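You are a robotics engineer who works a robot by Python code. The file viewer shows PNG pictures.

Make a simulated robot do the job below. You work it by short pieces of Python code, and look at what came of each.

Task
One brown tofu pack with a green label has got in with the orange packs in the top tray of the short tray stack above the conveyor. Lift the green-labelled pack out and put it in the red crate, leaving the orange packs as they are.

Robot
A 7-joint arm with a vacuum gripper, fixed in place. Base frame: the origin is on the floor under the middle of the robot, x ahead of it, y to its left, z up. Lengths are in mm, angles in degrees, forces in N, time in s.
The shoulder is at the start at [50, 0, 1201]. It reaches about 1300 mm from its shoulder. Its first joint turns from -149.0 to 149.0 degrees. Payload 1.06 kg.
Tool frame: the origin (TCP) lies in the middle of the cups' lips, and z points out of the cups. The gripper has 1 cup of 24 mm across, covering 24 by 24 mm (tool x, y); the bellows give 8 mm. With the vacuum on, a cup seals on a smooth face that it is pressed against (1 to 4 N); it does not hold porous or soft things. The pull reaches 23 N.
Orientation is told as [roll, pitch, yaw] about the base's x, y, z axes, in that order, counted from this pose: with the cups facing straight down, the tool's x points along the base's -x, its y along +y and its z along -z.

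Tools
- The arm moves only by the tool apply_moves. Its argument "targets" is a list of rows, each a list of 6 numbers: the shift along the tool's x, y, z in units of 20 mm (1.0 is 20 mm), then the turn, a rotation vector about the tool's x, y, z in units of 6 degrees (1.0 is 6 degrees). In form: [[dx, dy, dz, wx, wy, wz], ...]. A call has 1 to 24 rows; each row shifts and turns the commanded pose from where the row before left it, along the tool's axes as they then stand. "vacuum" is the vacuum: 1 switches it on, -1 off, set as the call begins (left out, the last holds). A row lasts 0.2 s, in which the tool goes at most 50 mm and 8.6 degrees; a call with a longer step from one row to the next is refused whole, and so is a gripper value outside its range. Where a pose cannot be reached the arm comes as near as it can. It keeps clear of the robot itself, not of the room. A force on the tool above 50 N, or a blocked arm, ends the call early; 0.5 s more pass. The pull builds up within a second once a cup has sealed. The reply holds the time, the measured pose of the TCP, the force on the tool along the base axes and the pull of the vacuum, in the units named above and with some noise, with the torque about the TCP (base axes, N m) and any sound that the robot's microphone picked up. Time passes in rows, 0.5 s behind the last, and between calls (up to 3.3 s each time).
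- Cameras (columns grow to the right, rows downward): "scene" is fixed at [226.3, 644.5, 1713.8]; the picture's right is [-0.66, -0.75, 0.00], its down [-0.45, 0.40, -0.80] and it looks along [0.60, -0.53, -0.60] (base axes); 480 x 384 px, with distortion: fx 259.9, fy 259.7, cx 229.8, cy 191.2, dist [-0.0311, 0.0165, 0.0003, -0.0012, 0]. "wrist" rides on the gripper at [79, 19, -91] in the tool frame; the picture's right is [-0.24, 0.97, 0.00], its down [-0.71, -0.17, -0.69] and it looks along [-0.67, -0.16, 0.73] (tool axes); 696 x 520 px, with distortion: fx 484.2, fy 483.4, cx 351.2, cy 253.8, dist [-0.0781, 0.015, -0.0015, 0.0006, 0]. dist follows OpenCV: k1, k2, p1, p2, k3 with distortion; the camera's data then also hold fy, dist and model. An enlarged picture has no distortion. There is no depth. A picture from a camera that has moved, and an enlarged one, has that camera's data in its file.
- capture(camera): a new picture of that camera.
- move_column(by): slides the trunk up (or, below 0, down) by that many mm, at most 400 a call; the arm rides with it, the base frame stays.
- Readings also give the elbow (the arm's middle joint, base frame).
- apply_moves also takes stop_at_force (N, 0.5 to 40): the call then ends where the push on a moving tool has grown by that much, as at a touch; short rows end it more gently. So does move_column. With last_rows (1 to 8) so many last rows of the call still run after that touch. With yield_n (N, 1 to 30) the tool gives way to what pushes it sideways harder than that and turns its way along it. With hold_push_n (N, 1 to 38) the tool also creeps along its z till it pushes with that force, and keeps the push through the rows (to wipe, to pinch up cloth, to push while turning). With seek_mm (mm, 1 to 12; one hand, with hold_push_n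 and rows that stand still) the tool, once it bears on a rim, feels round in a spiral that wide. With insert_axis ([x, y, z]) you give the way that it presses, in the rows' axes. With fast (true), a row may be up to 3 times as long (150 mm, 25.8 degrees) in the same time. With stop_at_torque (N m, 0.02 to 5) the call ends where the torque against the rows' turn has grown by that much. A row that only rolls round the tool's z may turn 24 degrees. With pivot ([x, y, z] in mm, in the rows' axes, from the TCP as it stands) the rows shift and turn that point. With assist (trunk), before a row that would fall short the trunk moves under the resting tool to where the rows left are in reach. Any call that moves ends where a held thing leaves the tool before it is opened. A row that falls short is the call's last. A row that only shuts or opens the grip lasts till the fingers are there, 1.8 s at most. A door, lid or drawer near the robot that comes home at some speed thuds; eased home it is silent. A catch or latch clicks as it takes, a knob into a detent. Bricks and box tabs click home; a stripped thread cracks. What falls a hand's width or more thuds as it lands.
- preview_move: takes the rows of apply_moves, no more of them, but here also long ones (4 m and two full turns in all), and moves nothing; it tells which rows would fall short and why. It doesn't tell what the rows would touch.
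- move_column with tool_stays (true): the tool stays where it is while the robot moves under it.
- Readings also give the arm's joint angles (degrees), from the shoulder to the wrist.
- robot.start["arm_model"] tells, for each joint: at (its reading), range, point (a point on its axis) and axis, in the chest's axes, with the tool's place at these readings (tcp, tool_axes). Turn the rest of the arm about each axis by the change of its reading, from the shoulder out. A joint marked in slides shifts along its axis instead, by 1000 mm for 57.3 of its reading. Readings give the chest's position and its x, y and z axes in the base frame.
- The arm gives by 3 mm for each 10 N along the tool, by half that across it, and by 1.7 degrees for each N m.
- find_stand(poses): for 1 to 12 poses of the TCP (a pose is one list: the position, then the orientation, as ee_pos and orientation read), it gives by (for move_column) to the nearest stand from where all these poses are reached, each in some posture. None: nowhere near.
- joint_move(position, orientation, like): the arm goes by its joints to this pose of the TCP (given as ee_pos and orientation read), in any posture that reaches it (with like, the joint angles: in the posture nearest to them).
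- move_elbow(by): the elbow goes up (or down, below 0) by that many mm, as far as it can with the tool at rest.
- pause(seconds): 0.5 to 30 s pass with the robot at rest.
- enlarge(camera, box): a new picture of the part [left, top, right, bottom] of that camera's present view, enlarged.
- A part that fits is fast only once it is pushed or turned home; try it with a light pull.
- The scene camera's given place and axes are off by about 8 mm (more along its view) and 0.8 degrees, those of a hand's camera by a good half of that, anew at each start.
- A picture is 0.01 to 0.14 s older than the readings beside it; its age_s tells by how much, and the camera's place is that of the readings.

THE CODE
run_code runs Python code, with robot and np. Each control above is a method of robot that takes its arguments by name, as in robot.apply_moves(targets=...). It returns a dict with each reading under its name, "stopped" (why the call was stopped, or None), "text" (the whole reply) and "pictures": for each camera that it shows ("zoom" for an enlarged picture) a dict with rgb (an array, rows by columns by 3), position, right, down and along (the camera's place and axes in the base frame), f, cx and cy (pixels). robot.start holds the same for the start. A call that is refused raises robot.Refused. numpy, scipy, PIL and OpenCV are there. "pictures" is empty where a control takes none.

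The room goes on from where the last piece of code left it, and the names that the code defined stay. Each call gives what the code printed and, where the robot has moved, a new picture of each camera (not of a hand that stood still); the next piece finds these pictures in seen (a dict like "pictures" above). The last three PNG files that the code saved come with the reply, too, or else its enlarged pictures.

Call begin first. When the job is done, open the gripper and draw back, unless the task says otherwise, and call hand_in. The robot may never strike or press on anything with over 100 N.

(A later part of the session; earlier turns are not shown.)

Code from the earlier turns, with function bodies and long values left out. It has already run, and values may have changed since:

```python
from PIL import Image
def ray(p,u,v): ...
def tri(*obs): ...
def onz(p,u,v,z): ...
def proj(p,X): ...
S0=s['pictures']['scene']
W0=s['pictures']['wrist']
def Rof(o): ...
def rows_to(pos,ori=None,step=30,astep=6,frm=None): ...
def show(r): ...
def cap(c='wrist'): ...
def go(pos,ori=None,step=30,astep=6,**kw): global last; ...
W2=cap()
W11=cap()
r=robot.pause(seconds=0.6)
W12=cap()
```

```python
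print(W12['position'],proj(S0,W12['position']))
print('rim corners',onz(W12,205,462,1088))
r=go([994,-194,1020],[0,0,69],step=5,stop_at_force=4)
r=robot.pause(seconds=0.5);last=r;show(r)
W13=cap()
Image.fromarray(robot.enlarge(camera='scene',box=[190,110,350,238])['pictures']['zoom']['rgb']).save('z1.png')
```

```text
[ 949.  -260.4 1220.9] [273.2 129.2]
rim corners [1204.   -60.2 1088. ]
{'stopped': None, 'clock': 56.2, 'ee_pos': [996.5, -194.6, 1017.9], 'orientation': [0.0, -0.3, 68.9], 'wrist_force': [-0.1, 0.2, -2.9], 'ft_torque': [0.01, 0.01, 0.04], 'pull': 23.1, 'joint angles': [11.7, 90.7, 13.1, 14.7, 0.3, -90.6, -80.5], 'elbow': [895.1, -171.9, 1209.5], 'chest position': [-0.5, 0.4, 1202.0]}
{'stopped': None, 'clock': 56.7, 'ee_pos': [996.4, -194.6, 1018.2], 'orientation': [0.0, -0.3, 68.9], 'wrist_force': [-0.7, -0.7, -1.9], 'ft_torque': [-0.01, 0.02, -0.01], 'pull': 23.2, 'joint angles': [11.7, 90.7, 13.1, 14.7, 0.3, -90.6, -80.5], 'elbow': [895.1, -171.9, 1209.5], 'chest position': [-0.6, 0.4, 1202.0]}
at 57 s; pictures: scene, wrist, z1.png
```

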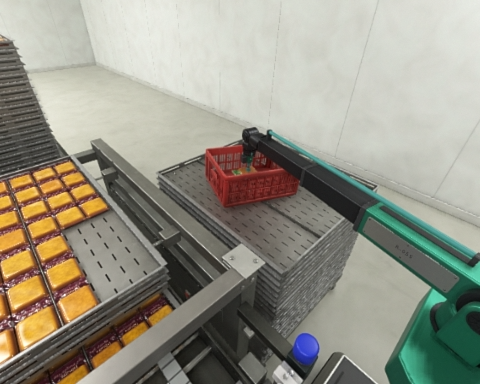

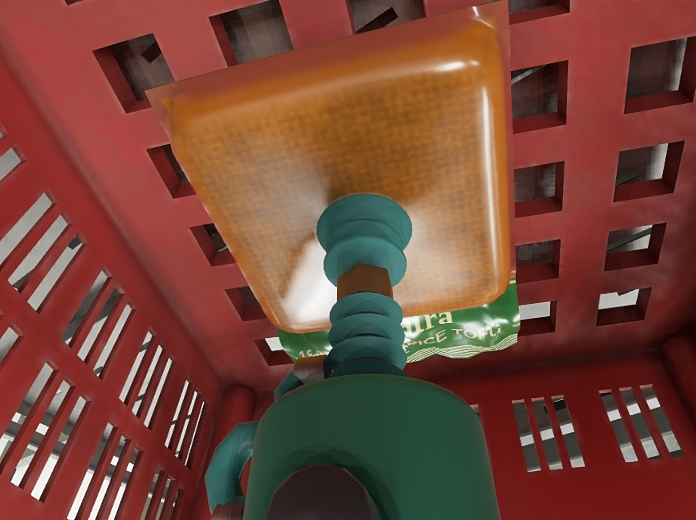

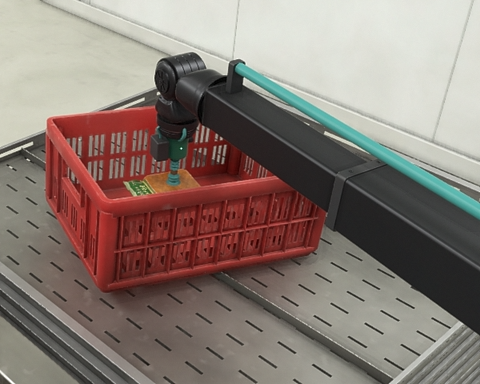

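```python
f1=tri((W12,576,202),(W13,644,320));f2=tri((W12,539,207),(W13,596,326));print(f1,f2)
r=go([996,-194.5,955],[0,0,69],step=2.8,stop_at_force=3.5)
r=robot.pause(seconds=0.8);last=r;show(r)
Image.fromarray(robot.enlarge(camera='scene',box=[190,110,350,238])['pictures']['zoom']['rgb']).save('z1.png')
```

```text
(array([933.5,   2.1, 945. ]), [0.1, 0.1]) (array([957.7,  -9.2, 945.2]), [0.0, 0.0])
{'stopped': "stopped in row 22: the force on the tool changed by as much as was asked; the commanded pose now lies on the row's line, as far along as the tool got", 'clock': 61.5, 'ee_pos': [995.4, -194.0, 967.1], 'orientation': [0.0, -0.3, 68.8], 'wrist_force': [0.4, -0.5, -2.4], 'ft_torque': [0.02, 0.01, 0.03], 'pull': 22.9, 'joint angles': [11.7, 87.6, 13.1, 14.7, 0.3, -87.6, -80.5], 'elbow': [895.4, -176.3, 1164.5], 'chest position': [-0.7, 0.4, 1201.9]}
{'stopped': None, 'clock': 62.3, 'ee_pos': [995.6, -194.0, 967.4], 'orientation': [0.0, -0.3, 68.8], 'wrist_force': [-0.3, -0.6, -1.9], 'ft_torque': [0.01, 0.01, -0.03], 'pull': 22.5, 'joint angles': [11.7, 87.6, 13.1, 14.7, 0.3, -87.6, -80.5], 'elbow': [895.4, -176.3, 1164.5], 'chest position': [-0.6, 0.4, 1202.0]}
at 62 s; pictures: scene, wrist, z1.png
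```

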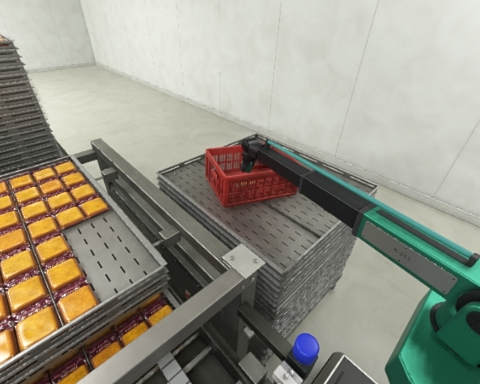

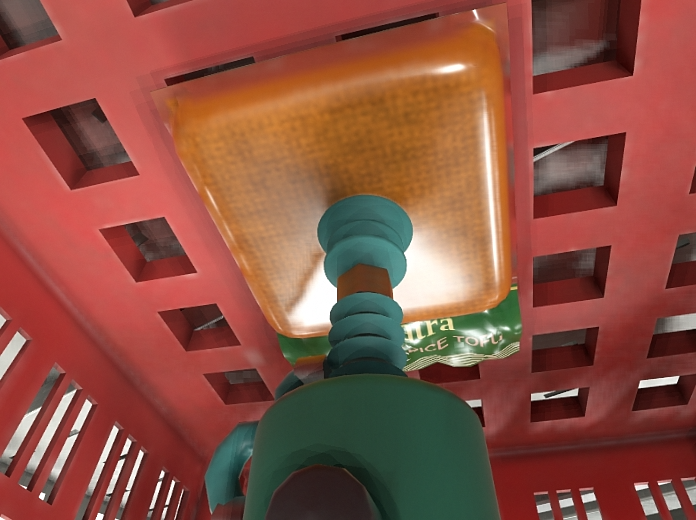

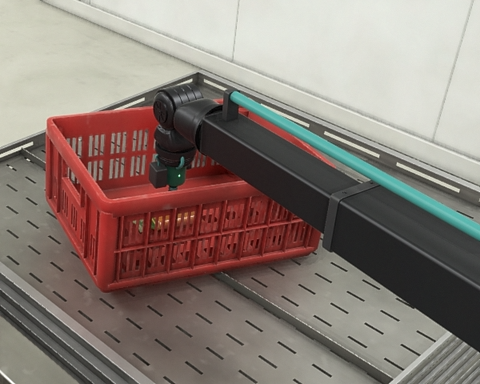

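```python
for i in range(6):
    r=robot.apply_moves(targets=[[0,0,0.05,0,0,0]]+[[0]*6]*4);last=r
    print(r['ee_pos'],r['wrist_force'],r['ft_torque'],r['pull'],r['stopped'])
    if r['wrist_force'][2]>0.0 or r['stopped']: break
Image.fromarray(robot.enlarge(camera='scene',box=[215,135,315,215])['pictures']['zoom']['rgb']).save('z1.png')
```

```text
[995.6, -194.2, 966.8] [0.3, 0.2, 0.5] [0.07, 0.02, -0.01] 23.1 None
at 63 s; pictures: scene, wrist, z1.png
```

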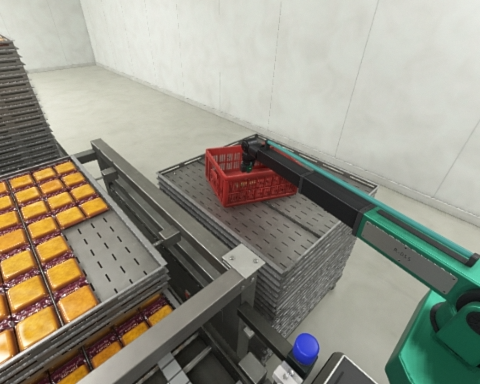

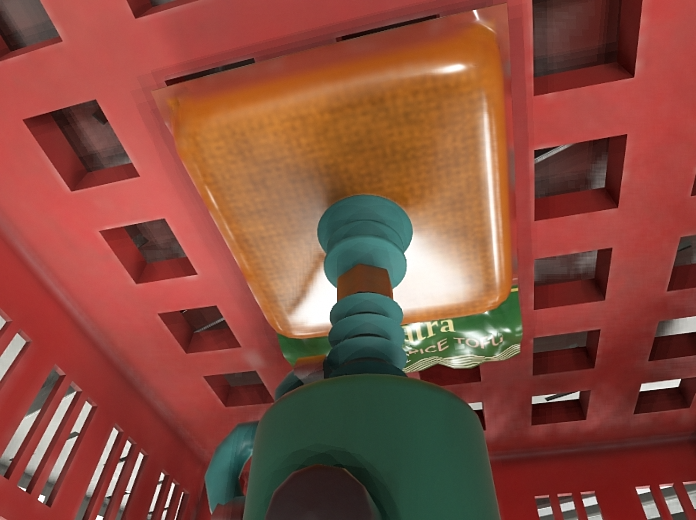

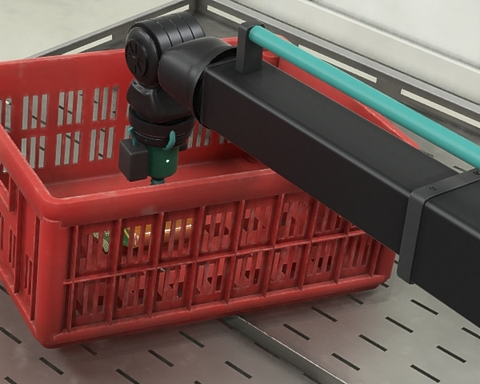

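```python
r=robot.apply_moves(targets=[[0]*6]*6,vacuum=-1);last=r;show(r)
if r['pull']<1:
    r=go([995.6,-194,1000],[0,0,69],step=4)
    Image.fromarray(cap()['rgb']).save('w_rel.png')
    r=go([995.6,-194,1250],[0,0,69],step=15)
```

```text
{'stopped': None, 'clock': 65.3, 'ee_pos': [995.6, -194.1, 966.7], 'orientation': [0.0, 0.1, 68.8], 'wrist_force': [0.0, 0.1, 0.8], 'ft_torque': [-0.01, -0.01, -0.01], 'pull': 0.1, 'joint angles': [11.6, 87.6, 13.1, 14.7, -0.1, -87.5, -80.4], 'elbow': [896.9, -172.7, 1165.1], 'chest position': [-0.7, 0.4, 1202.0]}
{'stopped': None, 'clock': 67.4, 'ee_pos': [996.0, -193.3, 998.8], 'orientation': [0.0, 0.1, 68.8], 'wrist_force': [-0.5, 0.2, 0.5], 'ft_torque': [-0.01, 0.01, -0.02], 'pull': 0.1, 'joint angles': [11.6, 89.5, 13.1, 14.7, -0.1, -89.4, -80.4], 'elbow': [898.7, -174.2, 1193.2], 'chest position': [-0.8, 0.4, 1202.0]}
{'stopped': None, 'clock': 71.2, 'ee_pos': [993.4, -195.9, 1251.8], 'orientation': [-0.2, -0.3, 69.1], 'wrist_force': [0.0, -0.2, 1.0], 'ft_torque': [-0.01, -0.03, -0.01], 'pull': 0.0, 'joint angles': [11.7, 104.2, 13.9, 15.5, 0.1, -104.0, -80.8], 'elbow': [896.4, -175.4, 1423.3], 'chest position': [-0.7, 0.5, 1202.0]}
at 71 s; pictures: scene, wrist, w_rel.png
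```

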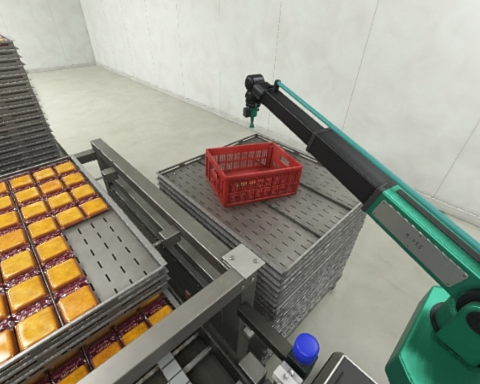

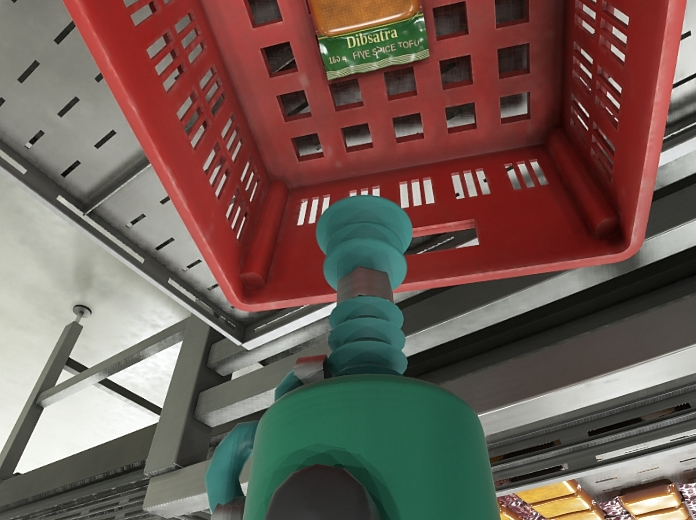

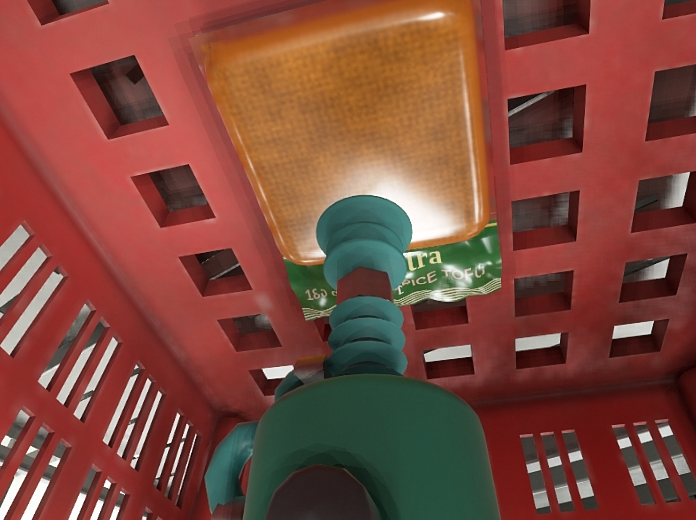

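```python
r=go([930,-300,1330],[0,0,69],step=20)
r=robot.pause(seconds=2);last=r;show(r)
SE=cap('scene')
A=S0['rgb'];B=SE['rgb']
def crop(I,b,k): return np.array(Image.fromarray(I).crop(b).resize(((b[2]-b[0])*k,(b[3]-b[1])*k),Image.LANCZOS))
Image.fromarray(np.hstack([crop(A,(0,140,200,384),3),crop(B,(0,140,200,384),3)])).save('cmp_tray.png')
Image.fromarray(np.hstack([crop(A,(190,125,320,220),4),crop(B,(190,125,320,220),4)])).save('cmp_crate.png')
```

```text
{'stopped': None, 'clock': 73.2, 'ee_pos': [929.8, -298.4, 1332.2], 'orientation': [-0.1, 0.2, 69.1], 'wrist_force': [0.7, 0.7, 0.0], 'ft_torque': [-0.01, -0.02, -0.03], 'pull': 0.0, 'joint angles': [18.7, 109.2, 13.7, 15.2, -0.2, -109.1, -87.8], 'elbow': [841.4, -266.1, 1492.1], 'chest position': [-0.7, 0.5, 1202.0]}
{'stopped': None, 'clock': 75.2, 'ee_pos': [929.8, -298.7, 1332.0], 'orientation': [-0.1, 0.2, 69.1], 'wrist_force': [0.7, 0.1, 0.0], 'ft_torque': [0.0, -0.02, -0.02], 'pull': 0.1, 'joint angles': [18.7, 109.2, 13.7, 15.2, -0.3, -109.1, -87.9], 'elbow': [841.4, -266.1, 1492.1], 'chest position': [-0.7, 0.4, 1202.0]}
at 75 s; pictures: scene, wrist, cmp_tray.png, cmp_crate.png
```

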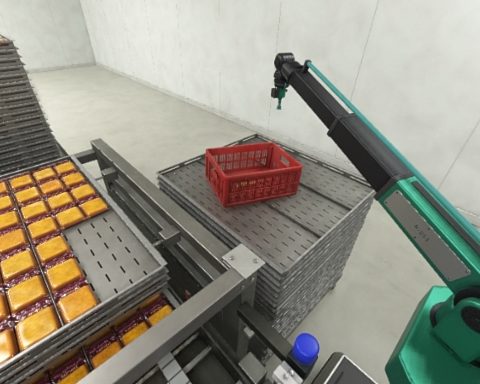

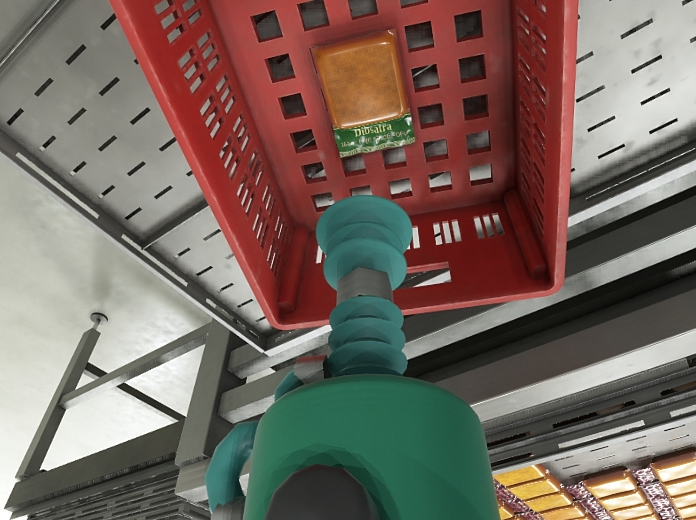

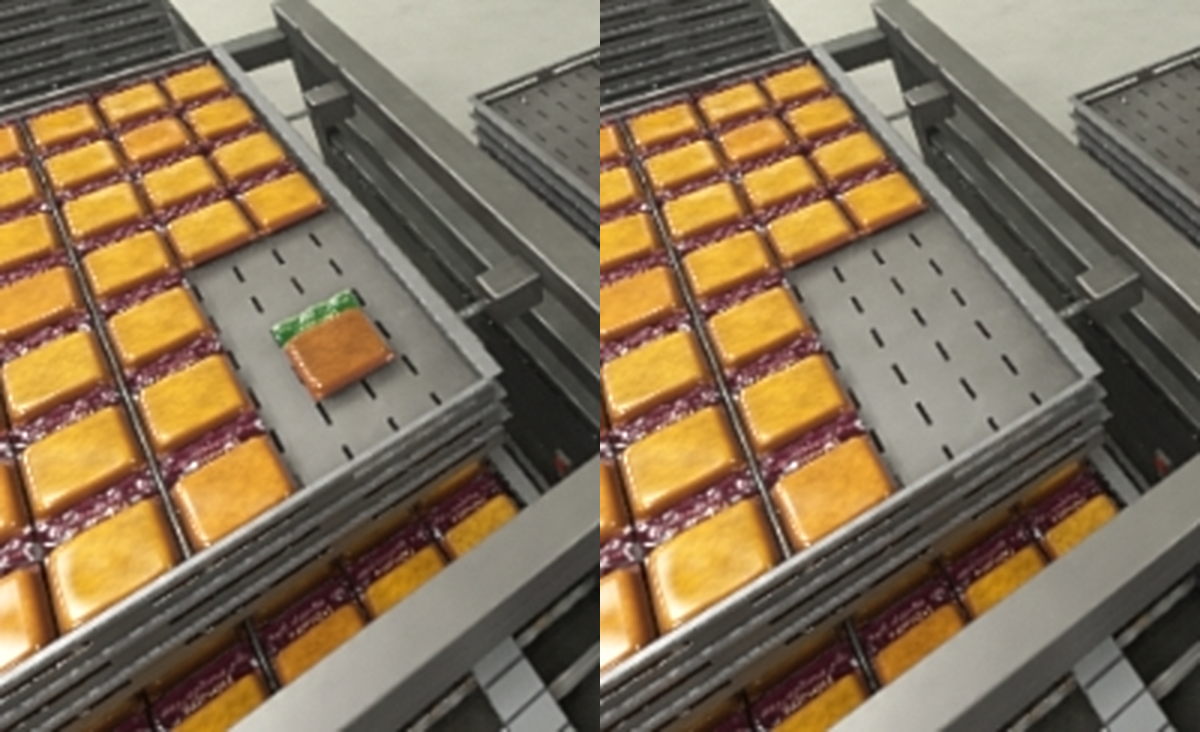

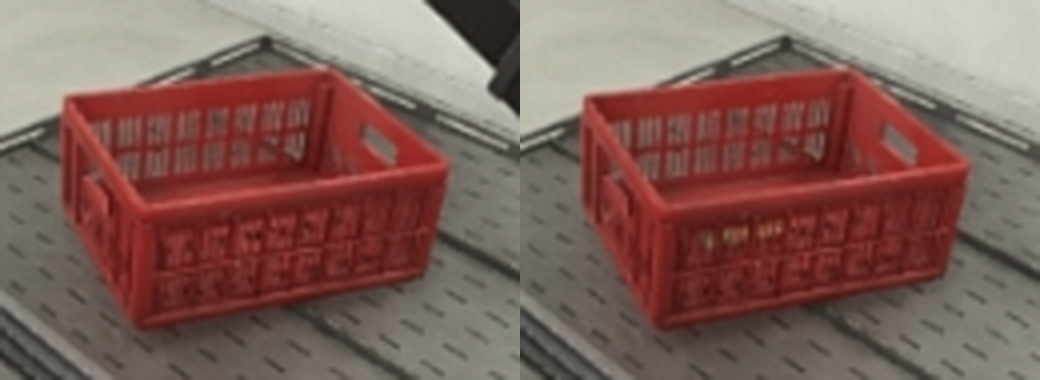

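Request:
hand_in()

```text
Handed in.
```

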